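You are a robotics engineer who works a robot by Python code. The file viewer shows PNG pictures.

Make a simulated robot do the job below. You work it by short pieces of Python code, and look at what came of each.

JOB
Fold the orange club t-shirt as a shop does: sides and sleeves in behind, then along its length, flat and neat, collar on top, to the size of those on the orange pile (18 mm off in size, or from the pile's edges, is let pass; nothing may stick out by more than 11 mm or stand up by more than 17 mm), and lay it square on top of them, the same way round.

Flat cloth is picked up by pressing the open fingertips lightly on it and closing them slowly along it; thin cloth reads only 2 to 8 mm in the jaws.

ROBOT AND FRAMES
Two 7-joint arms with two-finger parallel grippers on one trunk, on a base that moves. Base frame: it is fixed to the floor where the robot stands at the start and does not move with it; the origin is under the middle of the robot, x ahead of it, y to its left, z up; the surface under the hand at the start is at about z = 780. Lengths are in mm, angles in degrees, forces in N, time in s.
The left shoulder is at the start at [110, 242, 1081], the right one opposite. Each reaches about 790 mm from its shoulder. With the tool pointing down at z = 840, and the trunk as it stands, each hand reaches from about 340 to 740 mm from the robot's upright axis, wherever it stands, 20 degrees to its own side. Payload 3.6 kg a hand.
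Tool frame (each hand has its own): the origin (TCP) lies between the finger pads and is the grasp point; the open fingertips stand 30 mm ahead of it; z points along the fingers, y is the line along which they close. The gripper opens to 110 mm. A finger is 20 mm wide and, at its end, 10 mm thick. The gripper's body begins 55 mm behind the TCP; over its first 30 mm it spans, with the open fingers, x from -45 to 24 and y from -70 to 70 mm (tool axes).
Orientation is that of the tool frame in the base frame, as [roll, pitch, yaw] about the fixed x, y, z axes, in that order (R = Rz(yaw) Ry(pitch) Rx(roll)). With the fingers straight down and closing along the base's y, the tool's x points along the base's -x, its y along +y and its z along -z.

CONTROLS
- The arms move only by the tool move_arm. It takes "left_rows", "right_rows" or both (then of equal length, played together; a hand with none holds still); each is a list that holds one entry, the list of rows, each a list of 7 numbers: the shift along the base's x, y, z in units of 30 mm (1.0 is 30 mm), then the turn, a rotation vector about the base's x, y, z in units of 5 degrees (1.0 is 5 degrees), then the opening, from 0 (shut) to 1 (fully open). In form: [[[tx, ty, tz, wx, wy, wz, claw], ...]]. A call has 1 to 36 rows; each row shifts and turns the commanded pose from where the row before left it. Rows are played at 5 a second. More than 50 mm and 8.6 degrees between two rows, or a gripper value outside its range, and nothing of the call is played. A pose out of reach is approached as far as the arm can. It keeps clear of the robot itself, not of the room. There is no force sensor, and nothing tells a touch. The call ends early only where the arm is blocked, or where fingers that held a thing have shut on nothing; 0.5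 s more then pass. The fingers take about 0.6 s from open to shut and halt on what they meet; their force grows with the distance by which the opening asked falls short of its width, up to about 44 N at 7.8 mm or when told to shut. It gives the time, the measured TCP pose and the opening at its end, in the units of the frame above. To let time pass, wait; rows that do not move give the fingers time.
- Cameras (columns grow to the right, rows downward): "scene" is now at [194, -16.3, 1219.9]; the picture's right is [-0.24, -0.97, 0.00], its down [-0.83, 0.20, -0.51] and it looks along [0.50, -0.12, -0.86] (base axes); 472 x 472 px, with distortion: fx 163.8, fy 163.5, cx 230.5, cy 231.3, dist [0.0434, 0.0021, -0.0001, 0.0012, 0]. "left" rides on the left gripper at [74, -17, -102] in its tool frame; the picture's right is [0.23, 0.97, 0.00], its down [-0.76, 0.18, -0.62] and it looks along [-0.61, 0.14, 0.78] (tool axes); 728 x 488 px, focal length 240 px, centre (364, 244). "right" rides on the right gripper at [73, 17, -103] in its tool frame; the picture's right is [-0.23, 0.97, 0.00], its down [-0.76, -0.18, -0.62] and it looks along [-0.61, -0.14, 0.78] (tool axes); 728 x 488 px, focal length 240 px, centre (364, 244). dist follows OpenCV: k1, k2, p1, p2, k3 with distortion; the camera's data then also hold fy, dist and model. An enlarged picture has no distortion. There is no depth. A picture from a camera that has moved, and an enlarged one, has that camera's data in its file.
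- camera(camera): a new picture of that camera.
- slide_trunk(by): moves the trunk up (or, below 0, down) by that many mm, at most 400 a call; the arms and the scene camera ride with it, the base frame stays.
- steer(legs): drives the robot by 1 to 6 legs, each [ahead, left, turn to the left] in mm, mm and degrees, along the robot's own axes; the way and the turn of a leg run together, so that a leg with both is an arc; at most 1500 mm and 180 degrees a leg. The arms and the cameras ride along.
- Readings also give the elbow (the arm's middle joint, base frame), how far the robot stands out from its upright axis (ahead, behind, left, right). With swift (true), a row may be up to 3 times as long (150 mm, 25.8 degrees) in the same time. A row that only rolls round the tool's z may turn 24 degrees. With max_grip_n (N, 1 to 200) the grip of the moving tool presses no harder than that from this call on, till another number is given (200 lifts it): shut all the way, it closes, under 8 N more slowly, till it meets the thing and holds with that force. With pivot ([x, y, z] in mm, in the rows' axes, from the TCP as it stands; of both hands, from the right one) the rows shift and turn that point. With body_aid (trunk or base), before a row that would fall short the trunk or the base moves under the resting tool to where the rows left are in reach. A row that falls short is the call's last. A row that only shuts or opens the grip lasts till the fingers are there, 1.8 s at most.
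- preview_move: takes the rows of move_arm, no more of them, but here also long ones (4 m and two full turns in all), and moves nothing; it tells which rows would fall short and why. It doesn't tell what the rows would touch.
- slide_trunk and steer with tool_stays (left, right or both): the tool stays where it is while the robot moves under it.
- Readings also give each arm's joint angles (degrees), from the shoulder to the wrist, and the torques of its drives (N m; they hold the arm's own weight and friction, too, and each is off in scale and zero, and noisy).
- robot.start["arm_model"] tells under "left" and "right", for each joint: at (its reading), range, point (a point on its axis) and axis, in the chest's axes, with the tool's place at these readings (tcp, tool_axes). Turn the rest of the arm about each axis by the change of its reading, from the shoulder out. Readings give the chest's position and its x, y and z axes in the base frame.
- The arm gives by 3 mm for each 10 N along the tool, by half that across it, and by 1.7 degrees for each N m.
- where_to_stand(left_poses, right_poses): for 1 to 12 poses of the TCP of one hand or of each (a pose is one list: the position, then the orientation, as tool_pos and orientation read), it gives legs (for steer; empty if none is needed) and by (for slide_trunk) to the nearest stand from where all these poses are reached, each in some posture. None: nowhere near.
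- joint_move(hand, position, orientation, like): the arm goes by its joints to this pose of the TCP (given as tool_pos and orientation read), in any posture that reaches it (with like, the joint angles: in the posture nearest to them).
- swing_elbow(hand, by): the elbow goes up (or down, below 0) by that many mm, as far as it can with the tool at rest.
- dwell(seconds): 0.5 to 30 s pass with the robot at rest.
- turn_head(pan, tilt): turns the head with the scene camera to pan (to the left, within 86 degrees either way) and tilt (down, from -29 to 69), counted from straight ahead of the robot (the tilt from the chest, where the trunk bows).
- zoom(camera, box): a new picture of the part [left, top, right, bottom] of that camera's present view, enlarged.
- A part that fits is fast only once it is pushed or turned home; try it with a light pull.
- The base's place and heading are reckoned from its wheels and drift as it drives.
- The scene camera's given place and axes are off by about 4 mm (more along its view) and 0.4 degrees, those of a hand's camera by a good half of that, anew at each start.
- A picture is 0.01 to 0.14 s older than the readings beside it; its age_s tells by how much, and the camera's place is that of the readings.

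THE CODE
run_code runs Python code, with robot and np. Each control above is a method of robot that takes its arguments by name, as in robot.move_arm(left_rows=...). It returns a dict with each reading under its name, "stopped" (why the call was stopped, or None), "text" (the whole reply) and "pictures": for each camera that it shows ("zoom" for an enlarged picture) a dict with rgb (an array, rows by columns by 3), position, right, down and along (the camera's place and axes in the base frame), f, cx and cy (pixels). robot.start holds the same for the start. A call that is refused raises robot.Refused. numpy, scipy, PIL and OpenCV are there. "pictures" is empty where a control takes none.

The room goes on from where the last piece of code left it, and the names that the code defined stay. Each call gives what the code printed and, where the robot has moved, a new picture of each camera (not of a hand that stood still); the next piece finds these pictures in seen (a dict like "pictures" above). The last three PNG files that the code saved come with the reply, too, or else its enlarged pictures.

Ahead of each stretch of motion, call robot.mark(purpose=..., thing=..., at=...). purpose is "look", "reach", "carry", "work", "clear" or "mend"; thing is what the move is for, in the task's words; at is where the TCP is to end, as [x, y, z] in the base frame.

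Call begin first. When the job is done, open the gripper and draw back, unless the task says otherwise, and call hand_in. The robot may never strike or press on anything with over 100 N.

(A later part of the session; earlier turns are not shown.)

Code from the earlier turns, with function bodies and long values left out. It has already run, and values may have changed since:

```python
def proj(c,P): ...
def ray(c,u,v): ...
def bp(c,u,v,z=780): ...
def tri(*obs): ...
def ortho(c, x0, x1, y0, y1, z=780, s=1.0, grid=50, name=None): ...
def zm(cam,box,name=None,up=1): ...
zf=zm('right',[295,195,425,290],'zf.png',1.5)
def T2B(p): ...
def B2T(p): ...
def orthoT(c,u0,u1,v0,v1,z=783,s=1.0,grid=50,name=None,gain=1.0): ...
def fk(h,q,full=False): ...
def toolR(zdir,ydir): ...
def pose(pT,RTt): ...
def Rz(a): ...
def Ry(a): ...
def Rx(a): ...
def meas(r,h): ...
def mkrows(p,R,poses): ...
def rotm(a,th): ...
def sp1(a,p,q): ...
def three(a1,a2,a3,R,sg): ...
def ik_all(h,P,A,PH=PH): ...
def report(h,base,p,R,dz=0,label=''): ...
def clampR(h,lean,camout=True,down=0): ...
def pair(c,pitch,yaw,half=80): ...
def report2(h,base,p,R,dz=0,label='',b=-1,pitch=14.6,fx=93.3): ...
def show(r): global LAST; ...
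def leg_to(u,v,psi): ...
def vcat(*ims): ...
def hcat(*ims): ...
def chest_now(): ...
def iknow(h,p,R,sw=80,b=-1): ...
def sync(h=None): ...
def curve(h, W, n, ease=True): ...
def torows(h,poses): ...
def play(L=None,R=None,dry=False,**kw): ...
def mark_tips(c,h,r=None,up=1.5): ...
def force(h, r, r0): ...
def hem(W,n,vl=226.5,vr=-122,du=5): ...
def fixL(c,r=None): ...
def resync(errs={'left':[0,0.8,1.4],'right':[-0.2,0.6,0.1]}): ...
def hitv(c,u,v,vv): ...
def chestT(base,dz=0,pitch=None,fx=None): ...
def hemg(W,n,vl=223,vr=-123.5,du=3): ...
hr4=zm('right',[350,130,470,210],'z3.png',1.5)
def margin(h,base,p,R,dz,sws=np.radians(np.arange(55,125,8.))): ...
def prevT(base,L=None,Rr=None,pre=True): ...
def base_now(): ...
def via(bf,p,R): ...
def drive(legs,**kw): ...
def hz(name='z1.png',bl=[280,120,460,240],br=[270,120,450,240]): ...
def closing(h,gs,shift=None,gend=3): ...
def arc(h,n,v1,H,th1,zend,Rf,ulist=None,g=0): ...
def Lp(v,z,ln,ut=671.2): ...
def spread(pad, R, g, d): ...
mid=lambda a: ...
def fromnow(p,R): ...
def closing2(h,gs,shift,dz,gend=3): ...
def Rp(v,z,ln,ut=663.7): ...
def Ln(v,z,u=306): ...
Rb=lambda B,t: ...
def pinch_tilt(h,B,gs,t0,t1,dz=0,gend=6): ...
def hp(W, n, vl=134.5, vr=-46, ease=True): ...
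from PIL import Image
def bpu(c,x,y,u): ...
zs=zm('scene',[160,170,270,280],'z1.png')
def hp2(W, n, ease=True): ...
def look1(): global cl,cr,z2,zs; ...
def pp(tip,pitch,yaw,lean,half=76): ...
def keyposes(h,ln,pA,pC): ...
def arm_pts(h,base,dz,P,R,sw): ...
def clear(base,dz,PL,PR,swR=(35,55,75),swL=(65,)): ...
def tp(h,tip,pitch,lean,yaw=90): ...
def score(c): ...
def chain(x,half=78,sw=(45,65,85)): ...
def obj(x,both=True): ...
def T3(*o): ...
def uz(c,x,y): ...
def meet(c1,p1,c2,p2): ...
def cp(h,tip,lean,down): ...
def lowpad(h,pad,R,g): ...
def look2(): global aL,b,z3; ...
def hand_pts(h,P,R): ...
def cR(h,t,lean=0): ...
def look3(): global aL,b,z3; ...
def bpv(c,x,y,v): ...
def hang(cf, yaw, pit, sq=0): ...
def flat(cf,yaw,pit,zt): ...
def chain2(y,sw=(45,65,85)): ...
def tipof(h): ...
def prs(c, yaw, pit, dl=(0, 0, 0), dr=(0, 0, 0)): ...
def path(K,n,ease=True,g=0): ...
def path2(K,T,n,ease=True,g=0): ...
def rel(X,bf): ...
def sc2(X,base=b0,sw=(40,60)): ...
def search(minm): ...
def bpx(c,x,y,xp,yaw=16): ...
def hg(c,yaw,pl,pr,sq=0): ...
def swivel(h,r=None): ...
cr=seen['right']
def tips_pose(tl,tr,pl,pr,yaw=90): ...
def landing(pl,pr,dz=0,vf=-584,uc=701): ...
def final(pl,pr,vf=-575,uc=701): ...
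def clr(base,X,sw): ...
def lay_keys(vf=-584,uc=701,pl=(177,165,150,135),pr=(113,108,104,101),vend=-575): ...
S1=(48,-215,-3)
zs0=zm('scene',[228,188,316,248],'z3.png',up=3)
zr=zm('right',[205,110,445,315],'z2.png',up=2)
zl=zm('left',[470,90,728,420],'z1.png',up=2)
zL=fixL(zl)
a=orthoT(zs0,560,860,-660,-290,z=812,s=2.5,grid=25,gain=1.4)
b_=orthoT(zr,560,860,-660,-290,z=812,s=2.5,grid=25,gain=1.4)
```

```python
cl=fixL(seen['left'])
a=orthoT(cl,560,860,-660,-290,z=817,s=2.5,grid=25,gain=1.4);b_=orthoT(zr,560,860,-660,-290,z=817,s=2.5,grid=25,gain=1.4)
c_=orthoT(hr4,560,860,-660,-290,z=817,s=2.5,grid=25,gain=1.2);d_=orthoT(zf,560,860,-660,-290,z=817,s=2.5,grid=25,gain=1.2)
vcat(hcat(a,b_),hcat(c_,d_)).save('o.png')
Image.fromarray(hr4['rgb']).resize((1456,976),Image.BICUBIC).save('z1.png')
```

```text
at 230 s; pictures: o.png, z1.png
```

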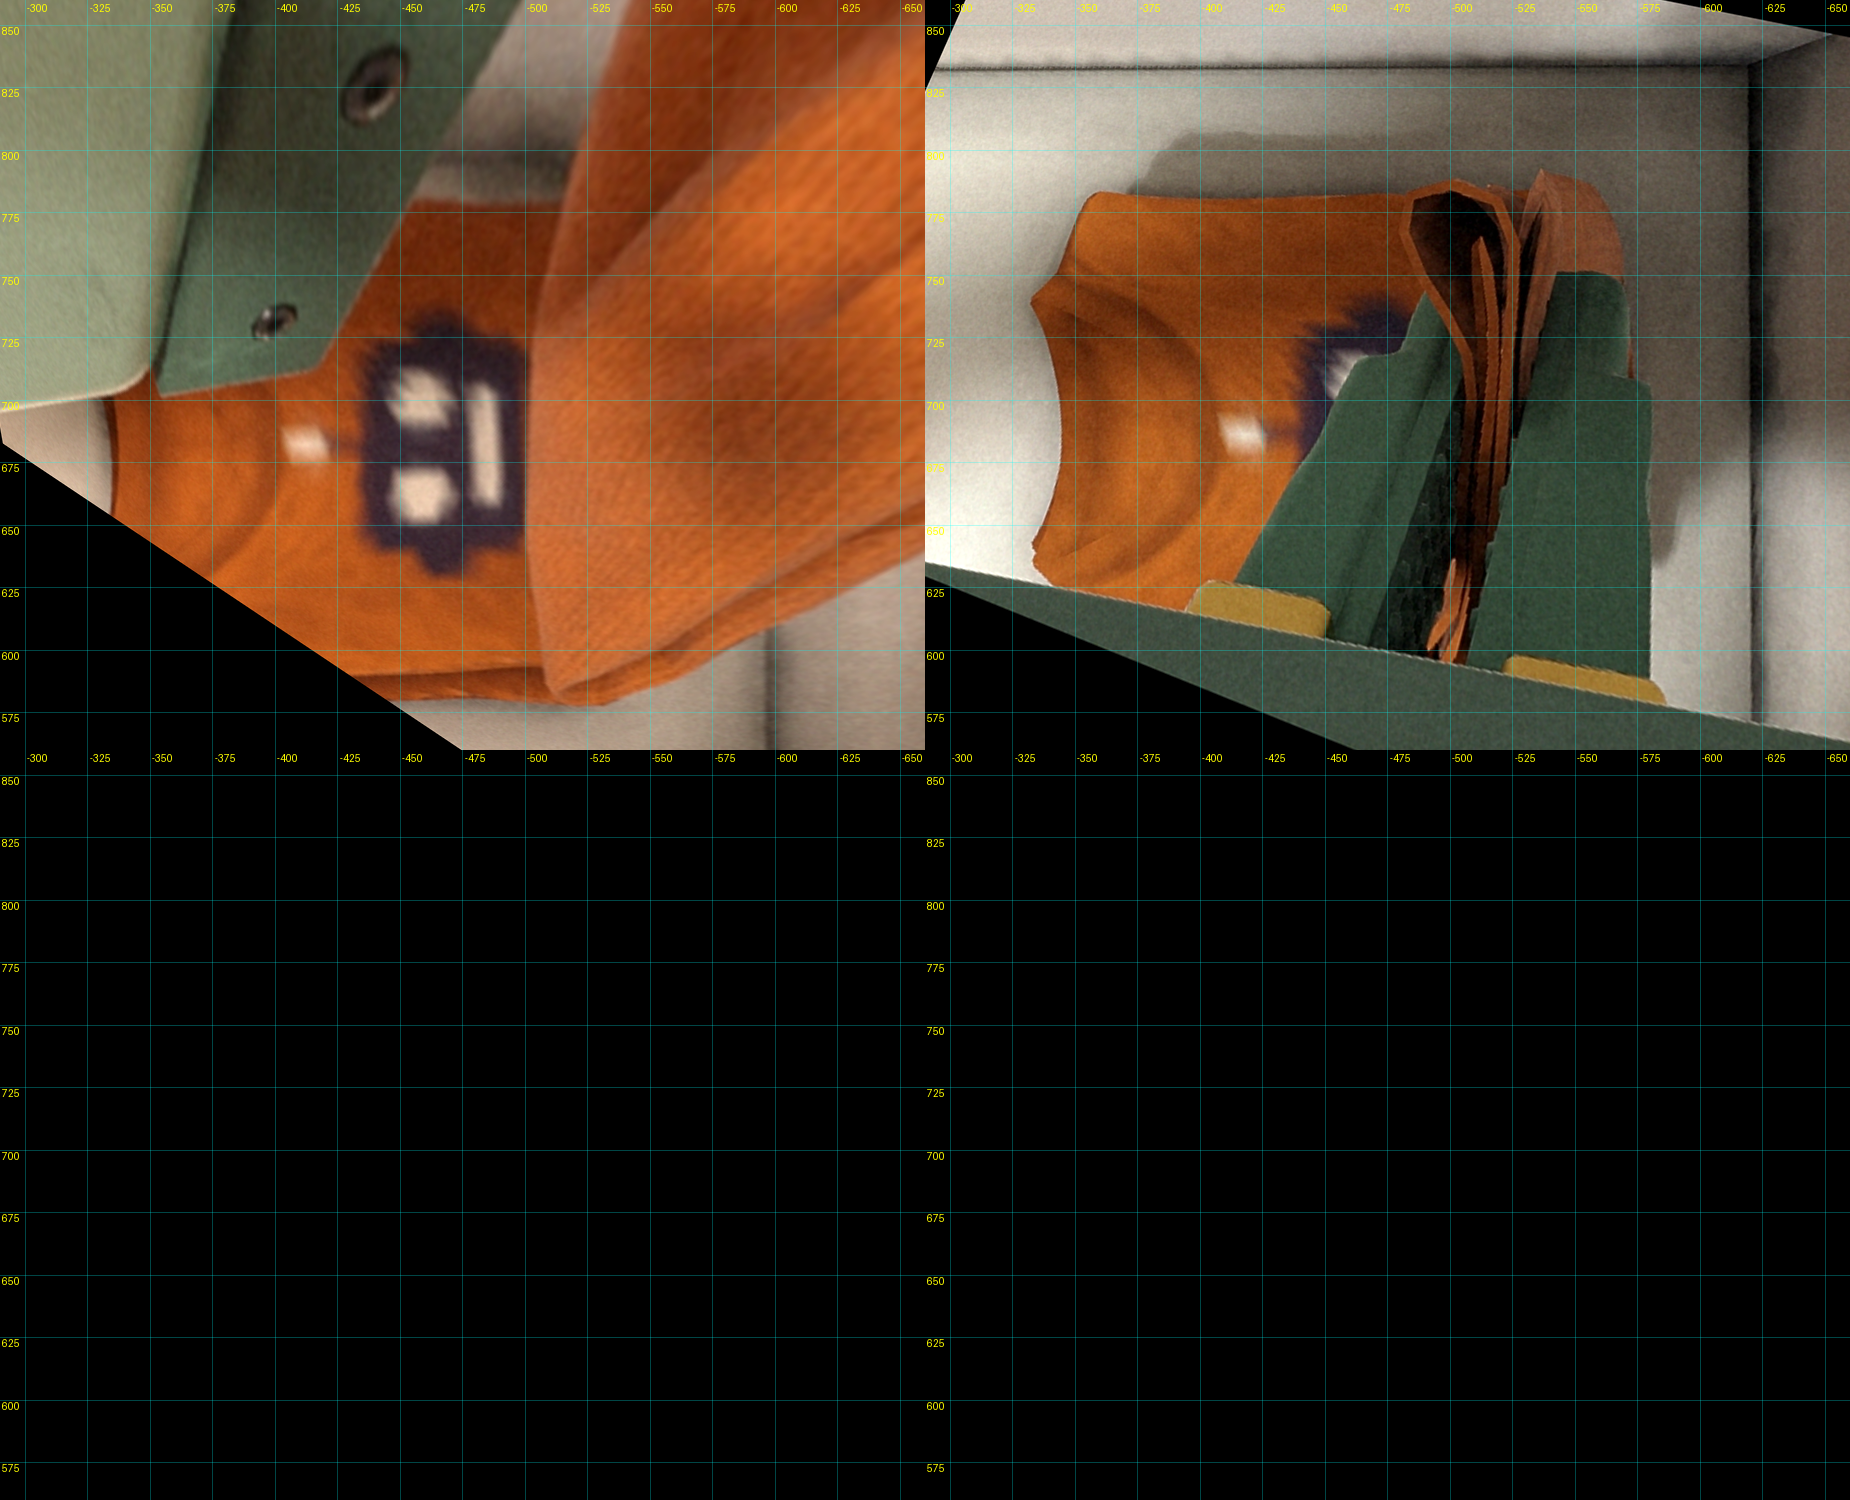

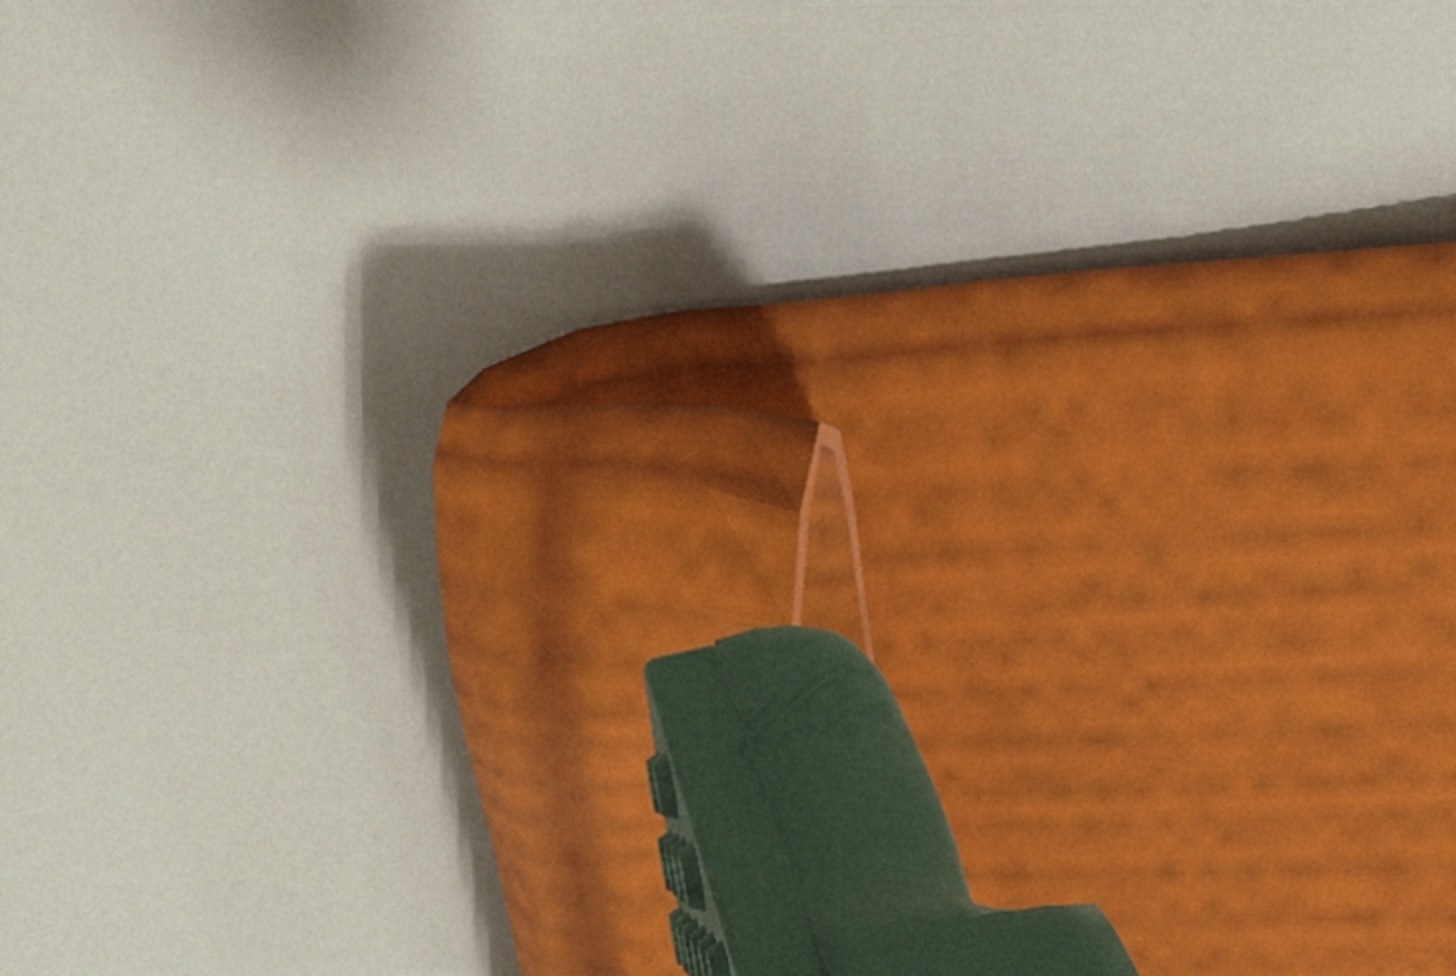

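```python
X=tips_pose((628,-546,1027),(765.5,-563,1024),175,112,91)
b1=base_now();c=clr(b1,X,(35,));print(c[0].round(),c[1:])
robot.mark(purpose='carry',thing='orange club t-shirt',at=list(T2B((X['left'][0]+X['right'][0])/2).round()))
r=play(**path([X],10))
r=robot.dwell(seconds=0.6);show(r)
print(swivel('left'),swivel('right'))
def look4(bs=[230,150,350,260]):
    global zs,cl,cr
    zs=zm('scene',bs,'z3.png',up=2.5)
    cl=fixL(robot.camera(camera='left')['pictures']['left']);cr=robot.camera(camera='right')['pictures']['right']
    A=np.asarray(Image.open('z3.png')).astype(float);Image.fromarray(np.clip((A/255)**0.75*285,0,255).astype(np.uint8)).save('z3.png')
    hcat(*[orthoT(c,560,860,-660,-290,z=817,s=2.2,grid=25,gain=1.4) for c in (cl,cr)]).save('o.png')
look4()
```

```text
[[19. 18. 39. 21.]] (np.float64(516.9540390324876), np.float64(545.0875057808232), np.float64(16.458122712093136))
t 232.5 stopped None
left T [ 618.  -515.9 1029.5] z [ 0.33 -0.94 -0.09] x [-0.94 -0.33 -0.03] g 6.7 q [82.5, -8.7, -66.6, 72.0, 54.3, -25.3, 106.2] el [457. -72. 978.]
right T [ 754.1 -553.  1049. ] z [ 0.39 -0.34 -0.86] x [0.92 0.16 0.36] g 7.0 q [92.5, 12.8, -26.3, 60.5, 66.0, -142.2, -127.0] el [ 449. -539. 1044.]
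base T [  53.8 -219.5] -3.4 chest [ 143.2 -222.  1086.8] pitch -14.6 out [770.0, 300.0, 300.0, 370.0]
 err left [-0.  2.  0.] [ 0.1  0.1 -0.2] tq [15.09, -4.08, 7.19, 4.19, -0.14, 0.85, 0.08]
 err right [ 0.3 -0.1 -0.7] [ 0.1 -0.2 -0.2] tq [19.72, 0.95, 2.55, 4.38, -0.37, -0.07, -0.05]
t 233.2 stopped None
left T [ 617.9 -515.9 1029.5] z [ 0.33 -0.94 -0.09] x [-0.94 -0.33 -0.03] g 6.7 q [82.5, -8.7, -66.6, 72.0, 54.2, -25.3, 106.3] el [457. -72. 978.]
right T [ 754.  -553.1 1049. ] z [ 0.39 -0.34 -0.86] x [0.92 0.16 0.36] g 7.0 q [92.5, 12.8, -26.2, 60.5, 66.0, -142.2, -127.0] el [ 449. -539. 1044.]
base T [  53.8 -219.6] -3.5 chest [ 143.2 -222.1 1086.8] pitch -14.6 out [770.0, 300.0, 300.0, 370.0]
(np.float64(74.0), np.float64(2.0), 521) (np.float64(30.0), np.float64(1.0), 549)
at 233 s; pictures: scene, right, left, z3.png, o.png
```

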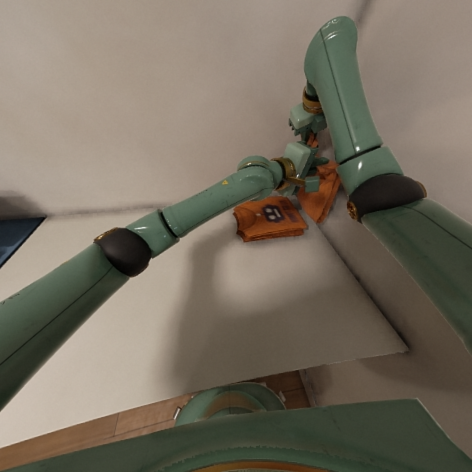

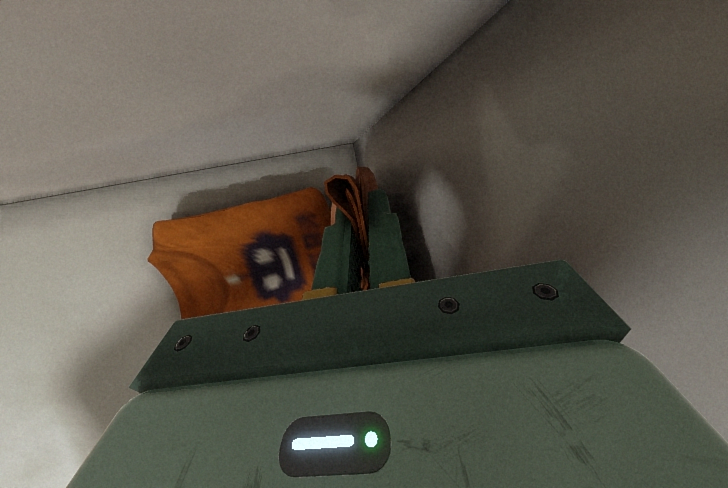

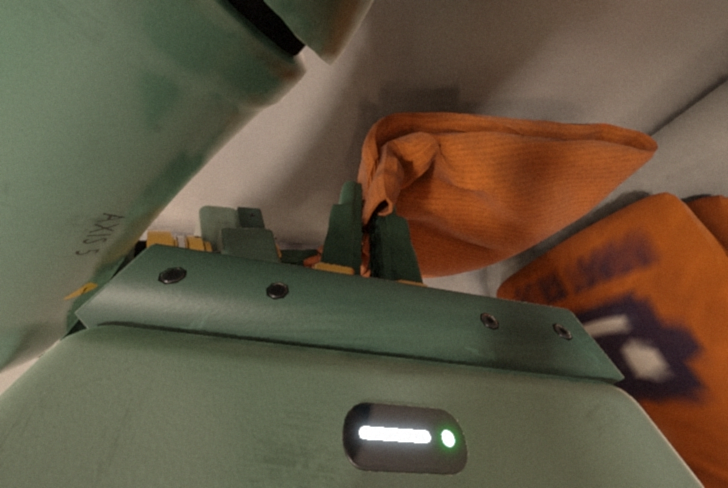

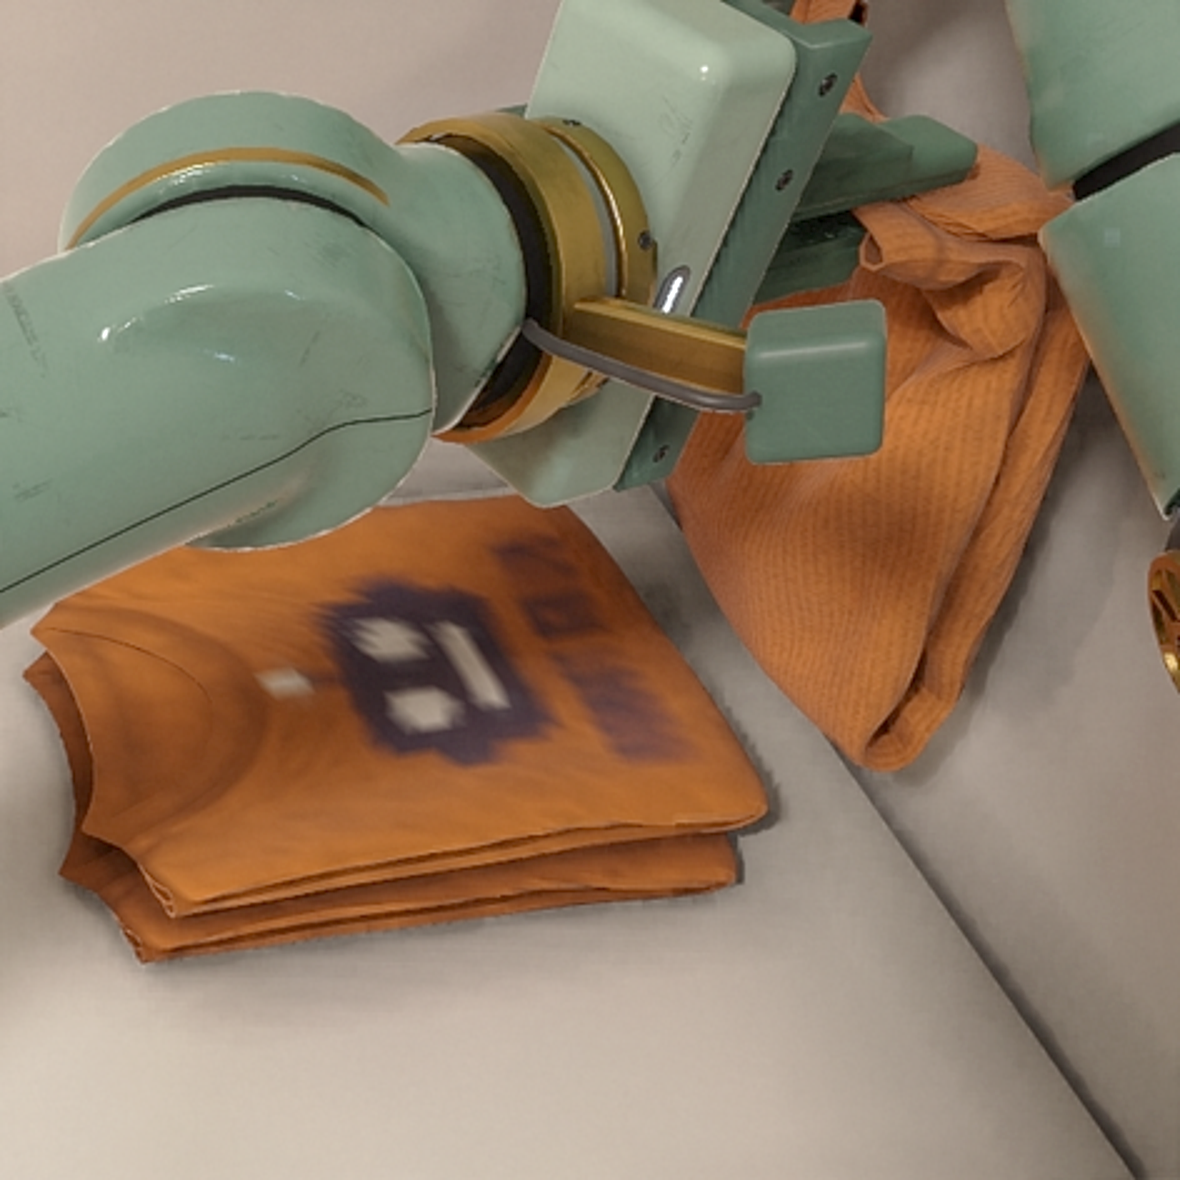

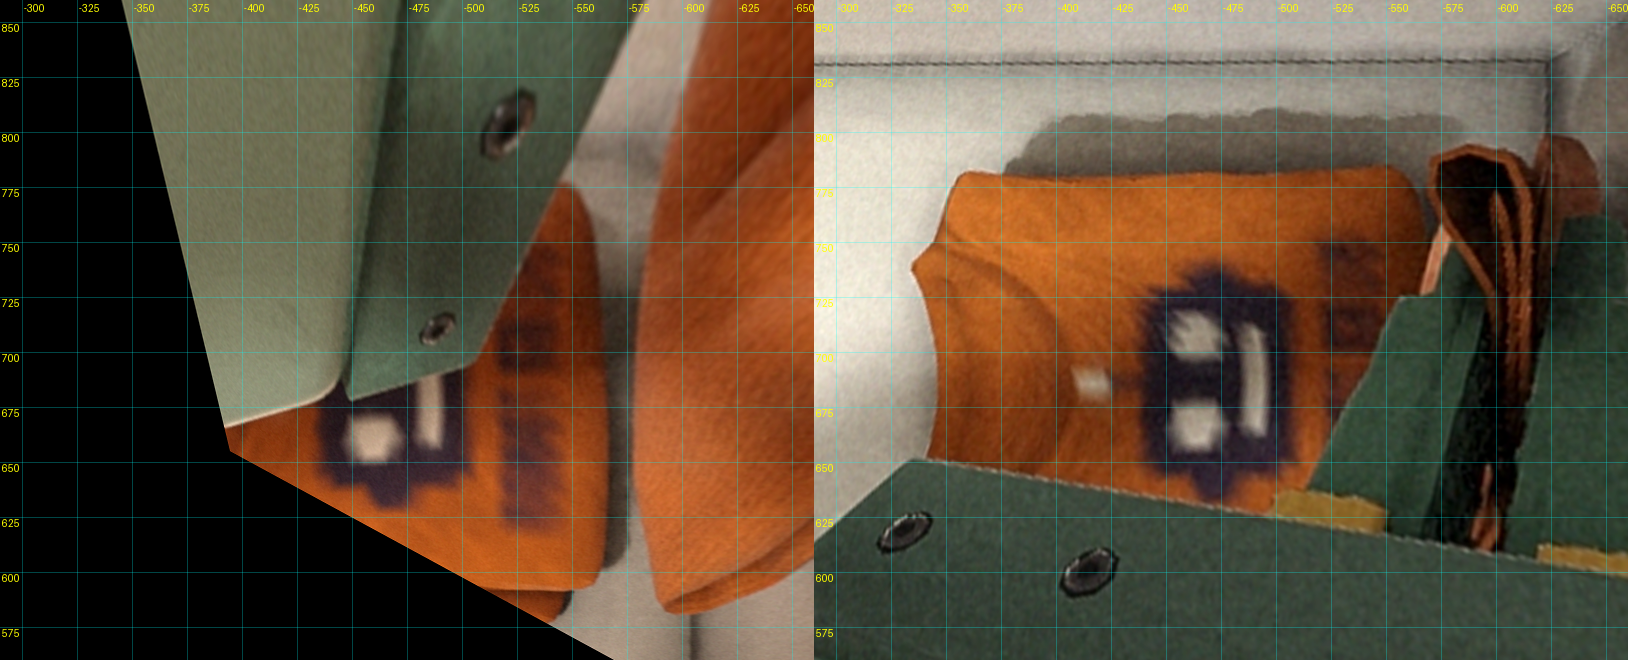

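```python
def lk(vl,z,pl,pr,du=0,dv=-17,dz=-2,yaw=91):
    return tips_pose((628+du,vl,z),(765.5+du,vl+dv,z+dz),pl,pr,yaw)
K=[lk(-545,1011,175,112,4),lk(-526,993,172,112,4),lk(-490,968,166,110,4),lk(-451,934,158,108,3.5,-18),lk(-425,906,151,106,3,-19)]
b1=base_now();print([None if (c:=clr(b1,k,(32,))) is None else (c[0][0].round().astype(int).tolist(),round(c[1]),round(c[2]),round(c[3])) for k in K])
robot.mark(purpose='carry',thing='orange club t-shirt (onto the orange pile)',at=list(T2B((K[-1]['left'][0]+K[-1]['right'][0])/2).round()))
r=play(**path2(K,[0.6,1.3,2.3,3.4,4.2],16))
print(swivel('left'),swivel('right'))
look4([225,165,335,255])
```

```text
[([19, 25, 35, 23], 520, 546, 17), ([18, 36, 35, 23], 509, 542, 20), ([19, 55, 35, 24], 489, 539, 26), ([18, 75, 36, 27], 472, 538, 32), ([18, 86, 36, 25], 464, 539, 35)]
t 236.8 stopped None
left T [ 620.  -397.9  920. ] z [ 0.33 -0.82 -0.46] x [-0.94 -0.3  -0.15] g 6.7 q [84.0, 11.4, -77.4, 90.0, 64.7, -42.3, 108.6] el [471.  34. 978.]
right T [ 756.6 -436.3  929.6] z [ 0.38 -0.25 -0.89] x [0.92 0.12 0.36] g 7.0 q [80.7, 4.9, -32.7, 63.5, 60.1, -130.7, -118.7] el [ 441. -493.  978.]
base T [  53.8 -219.6] -3.5 chest [ 143.2 -222.  1086.5] pitch -14.6 out [760.0, 300.0, 340.0, 330.0]
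 err left [-1.   2.4  0.2] [-0.2 -0.1  0.2] tq [14.65, -1.69, 8.31, 2.83, -0.17, 0.62, -0.06]
 err right [-0.3  0.2 -1. ] [-0.2  0.2 -0.1] tq [18.6, -0.65, 3.04, 5.09, -0.32, -0.09, -0.01]
(np.float64(84.0), np.float64(3.0), 466) (np.float64(38.0), np.float64(1.0), 542)
at 237 s; pictures: scene, right, left, z3.png, o.png
```

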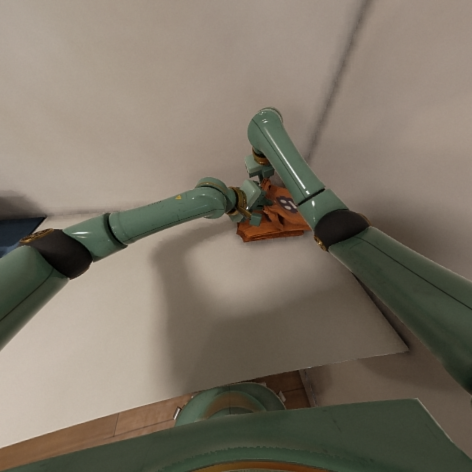

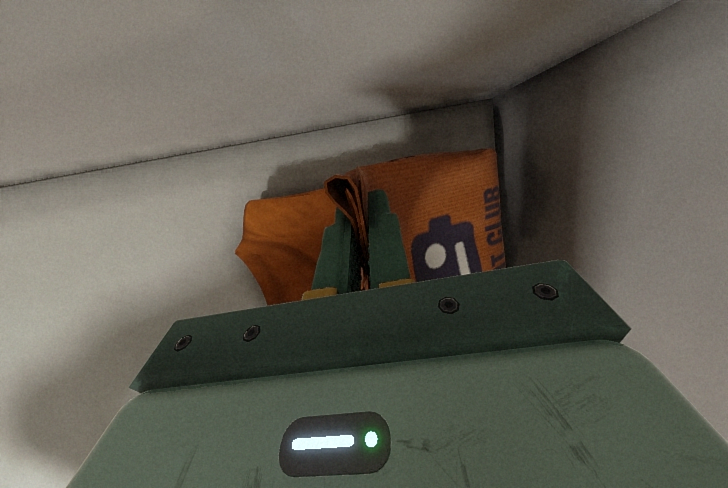

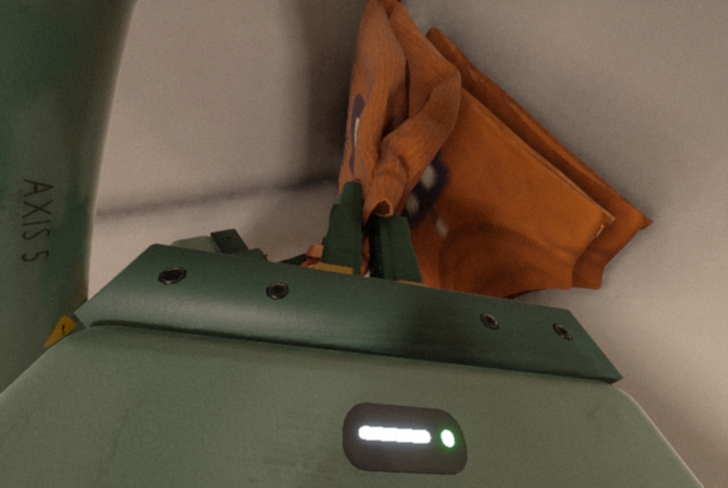

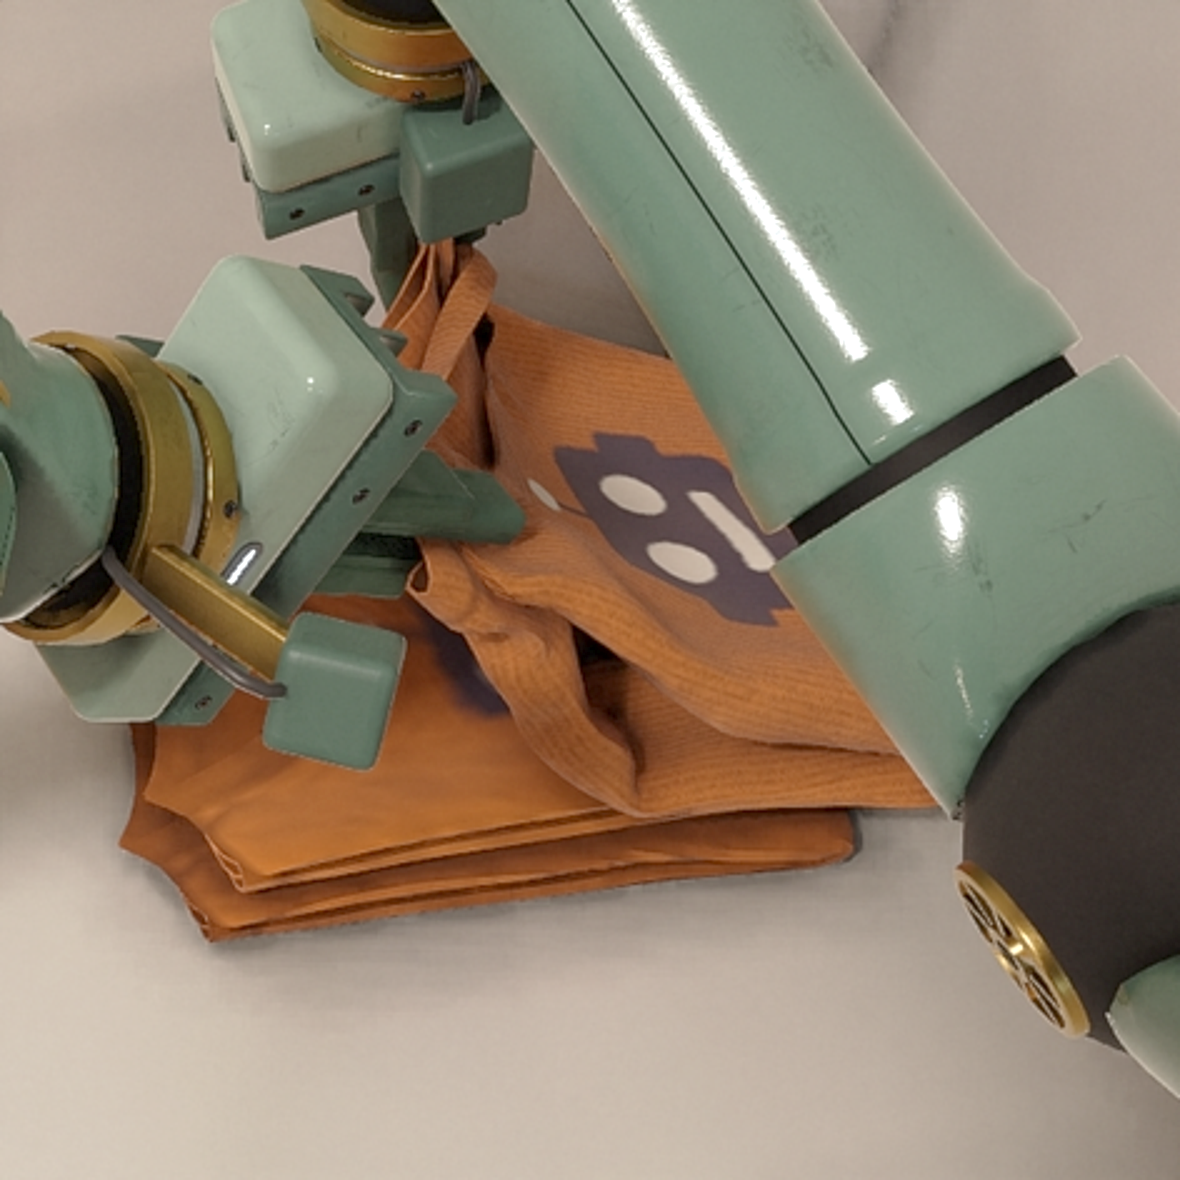

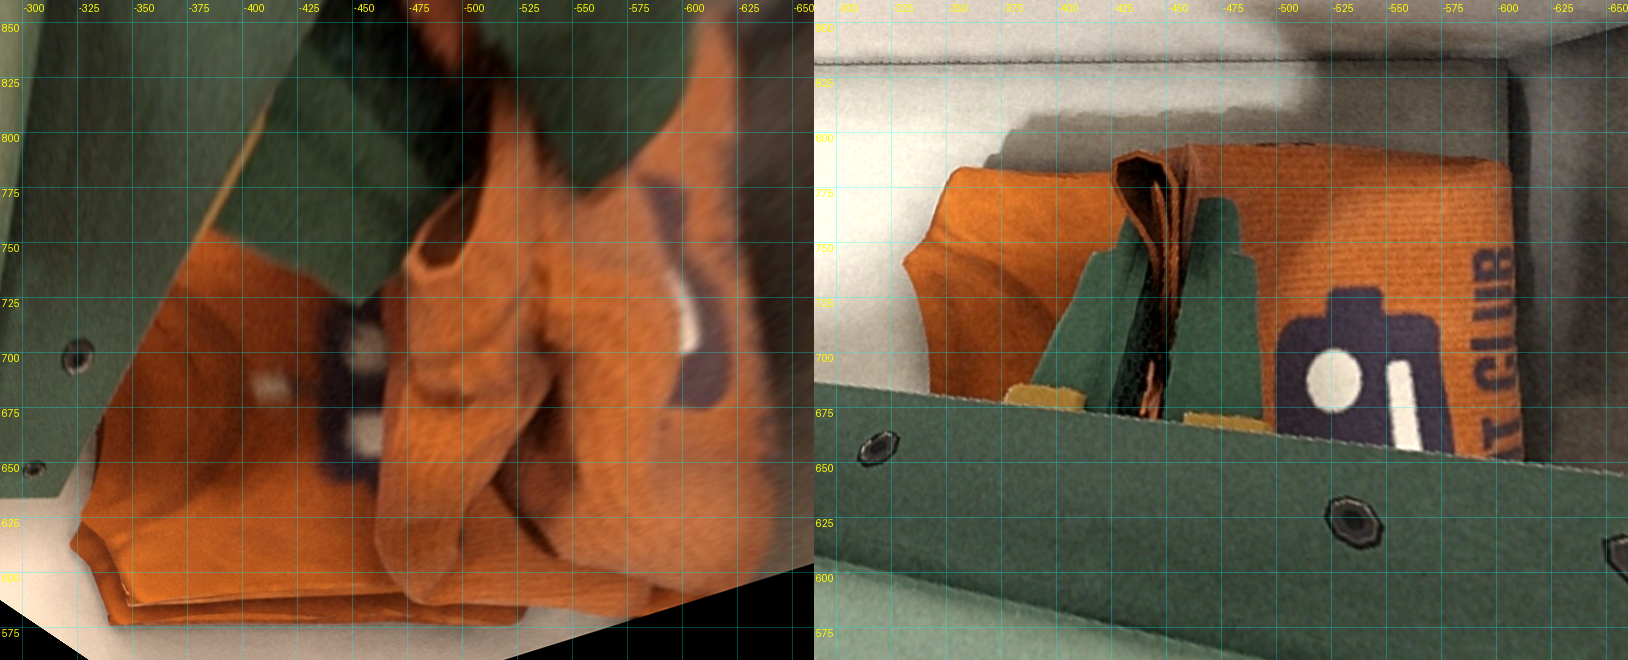

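```python
K=[lk(-402,876,144,104,3,-20),lk(-387,853,138,102,2.5,-21,-1),lk(-381,843,135,101,2.5,-21,0)]
b1=base_now();print([None if (c:=clr(b1,k,(38,))) is None else (c[0][0].round().astype(int).tolist(),round(c[1]),round(c[2]),round(c[3])) for k in K])
robot.mark(purpose='carry',thing='orange club t-shirt (onto the orange pile)',at=list(T2B((K[-1]['left'][0]+K[-1]['right'][0])/2).round()))
r=play(**path2(K,[1,1.8,2.3],10))
print(swivel('left'),swivel('right'))
def look4(bs=[228,175,328,255],z=833):
    global zs,cl,cr
    zs=zm('scene',bs,'z3.png',up=2.5)
    cl=fixL(robot.camera(camera='left')['pictures']['left']);cr=robot.camera(camera='right')['pictures']['right']
    A=np.asarray(Image.open('z3.png')).astype(float);Image.fromarray(np.clip((A/255)**0.75*285,0,255).astype(np.uint8)).save('z3.png')
    hcat(*[orthoT(c,560,860,-660,-290,z=z,s=2.2,grid=25,gain=1.4) for c in (zs,cr)]).save('o.png')
look4()
```

```text
[([23, 84, 36, 26], 460, 541, 36), ([23, 88, 36, 25], 460, 543, 37), ([23, 90, 36, 25], 462, 544, 36)]
t 239.6 stopped None
left T [ 620.3 -359.1  864.2] z [ 0.33 -0.66 -0.67] x [-0.94 -0.24 -0.23] g 6.7 q [86.7, 13.5, -83.5, 90.4, 71.3, -54.2, 108.0] el [474.  45. 990.]
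right T [ 756.4 -397.1  870.2] z [ 0.39 -0.17 -0.91] x [0.92 0.09 0.38] g 7.0 q [76.2, 3.0, -36.0, 61.3, 56.1, -118.7, -119.2] el [ 434. -481.  954.]
base T [  53.8 -219.6] -3.5 chest [ 143.1 -221.9 1086.6] pitch -14.6 out [760.0, 300.0, 350.0, 320.0]
 err left [-0.3  2.   1.1] [ 0.1 -0.1 -0.1] tq [14.89, -1.9, 7.84, 2.18, -0.14, 0.24, -0.05]
 err right [ 0.  -0.2 -0. ] [-0.  -0.  -0.2] tq [18.08, -1.79, 3.04, 5.21, 0.0, 0.17, 0.01]
(np.float64(90.0), np.float64(3.0), 466) (np.float64(40.0), np.float64(1.0), 547)
at 240 s; pictures: scene, right, left, z3.png, o.png
```

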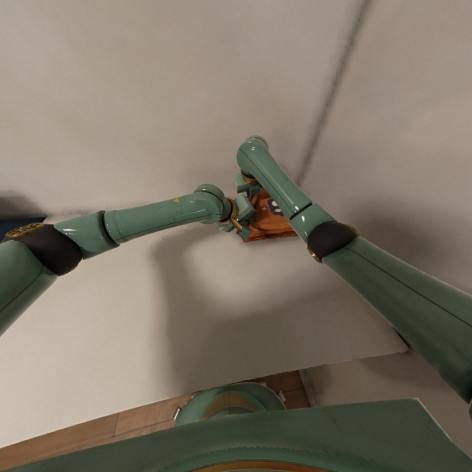

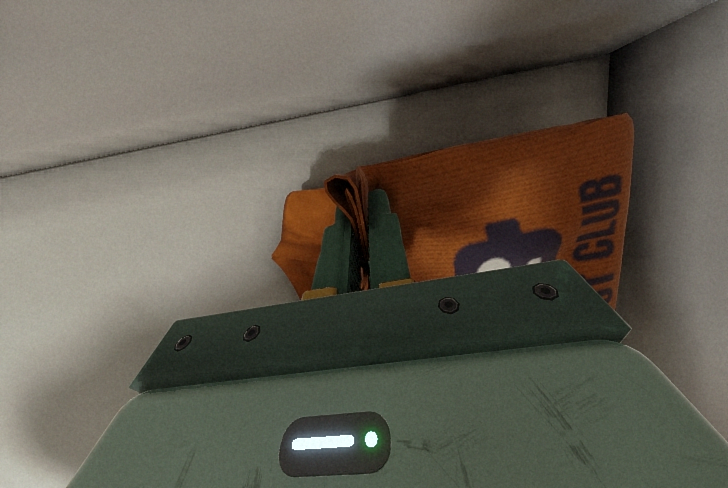

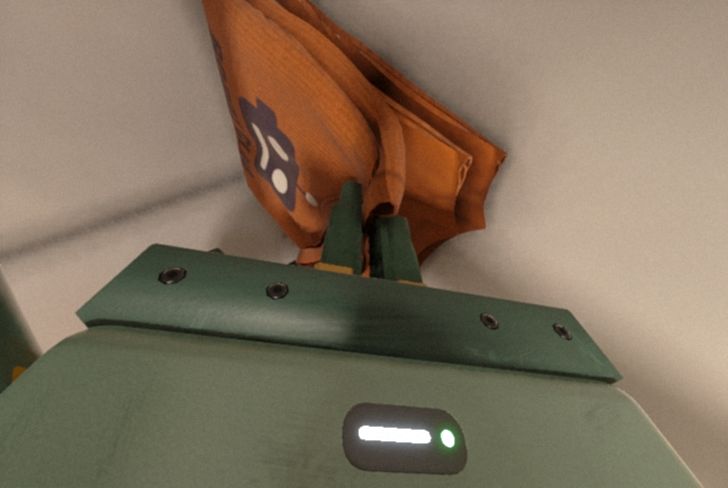

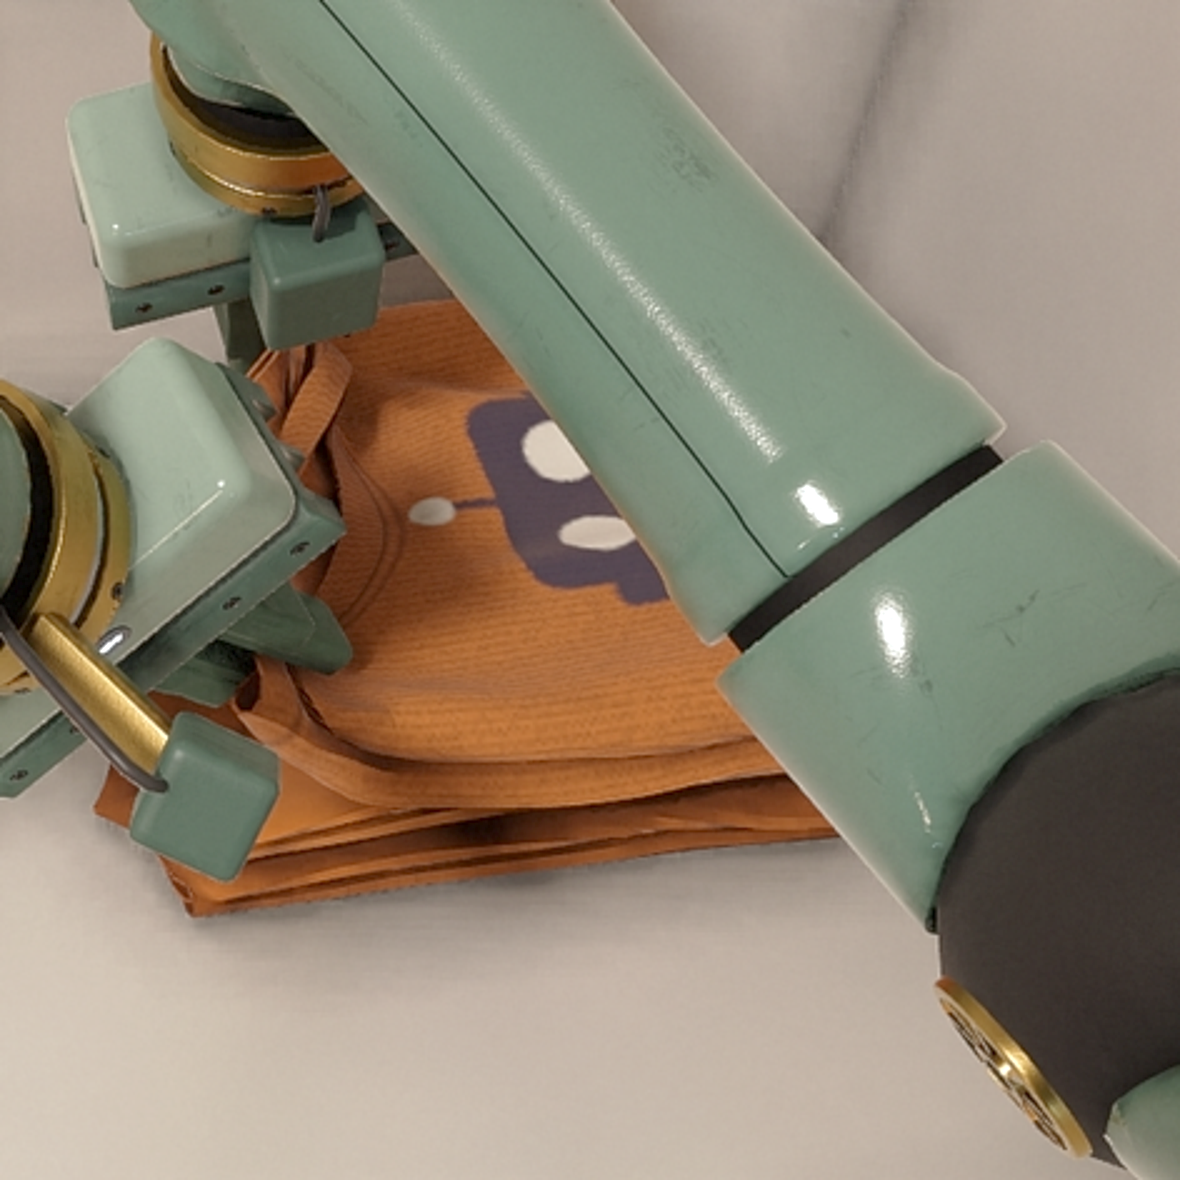

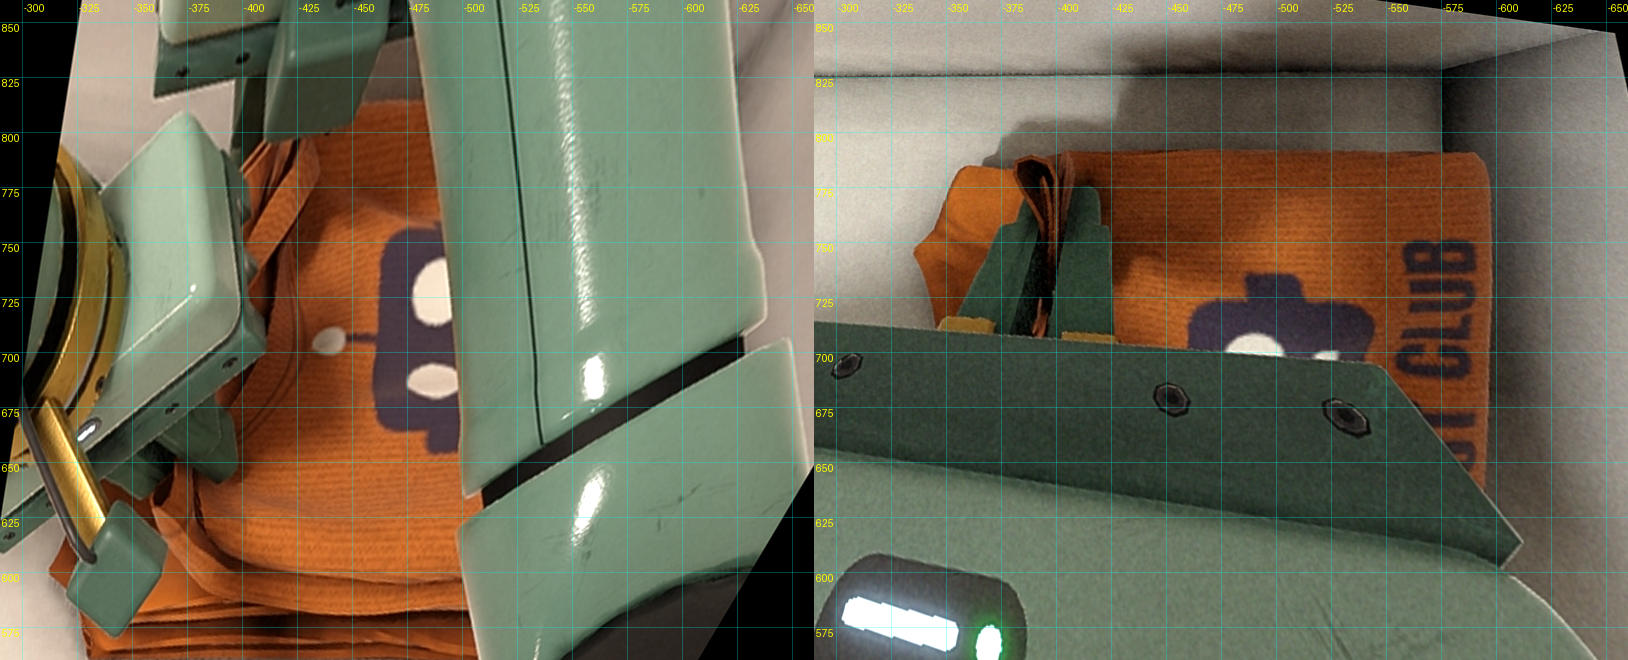

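```python
zl=zm('left',[190,0,530,280],'z1.png',up=2);zL=fixL(zl)
zr=zm('right',[420,90,660,330],'z2.png',up=2)
for n in ('z1.png','z2.png'):
    A=np.asarray(Image.open(n)).astype(float);Image.fromarray(np.clip((A/255)**0.75*285,0,255).astype(np.uint8)).save(n)
print(B2T(cl['position']),B2T(cr['position']))
```

```text
[ 521.71715555 -318.77280321  930.03325654] [ 784.17451464 -390.11220257  993.        ]
at 240 s; pictures: z1.png, z2.png
```

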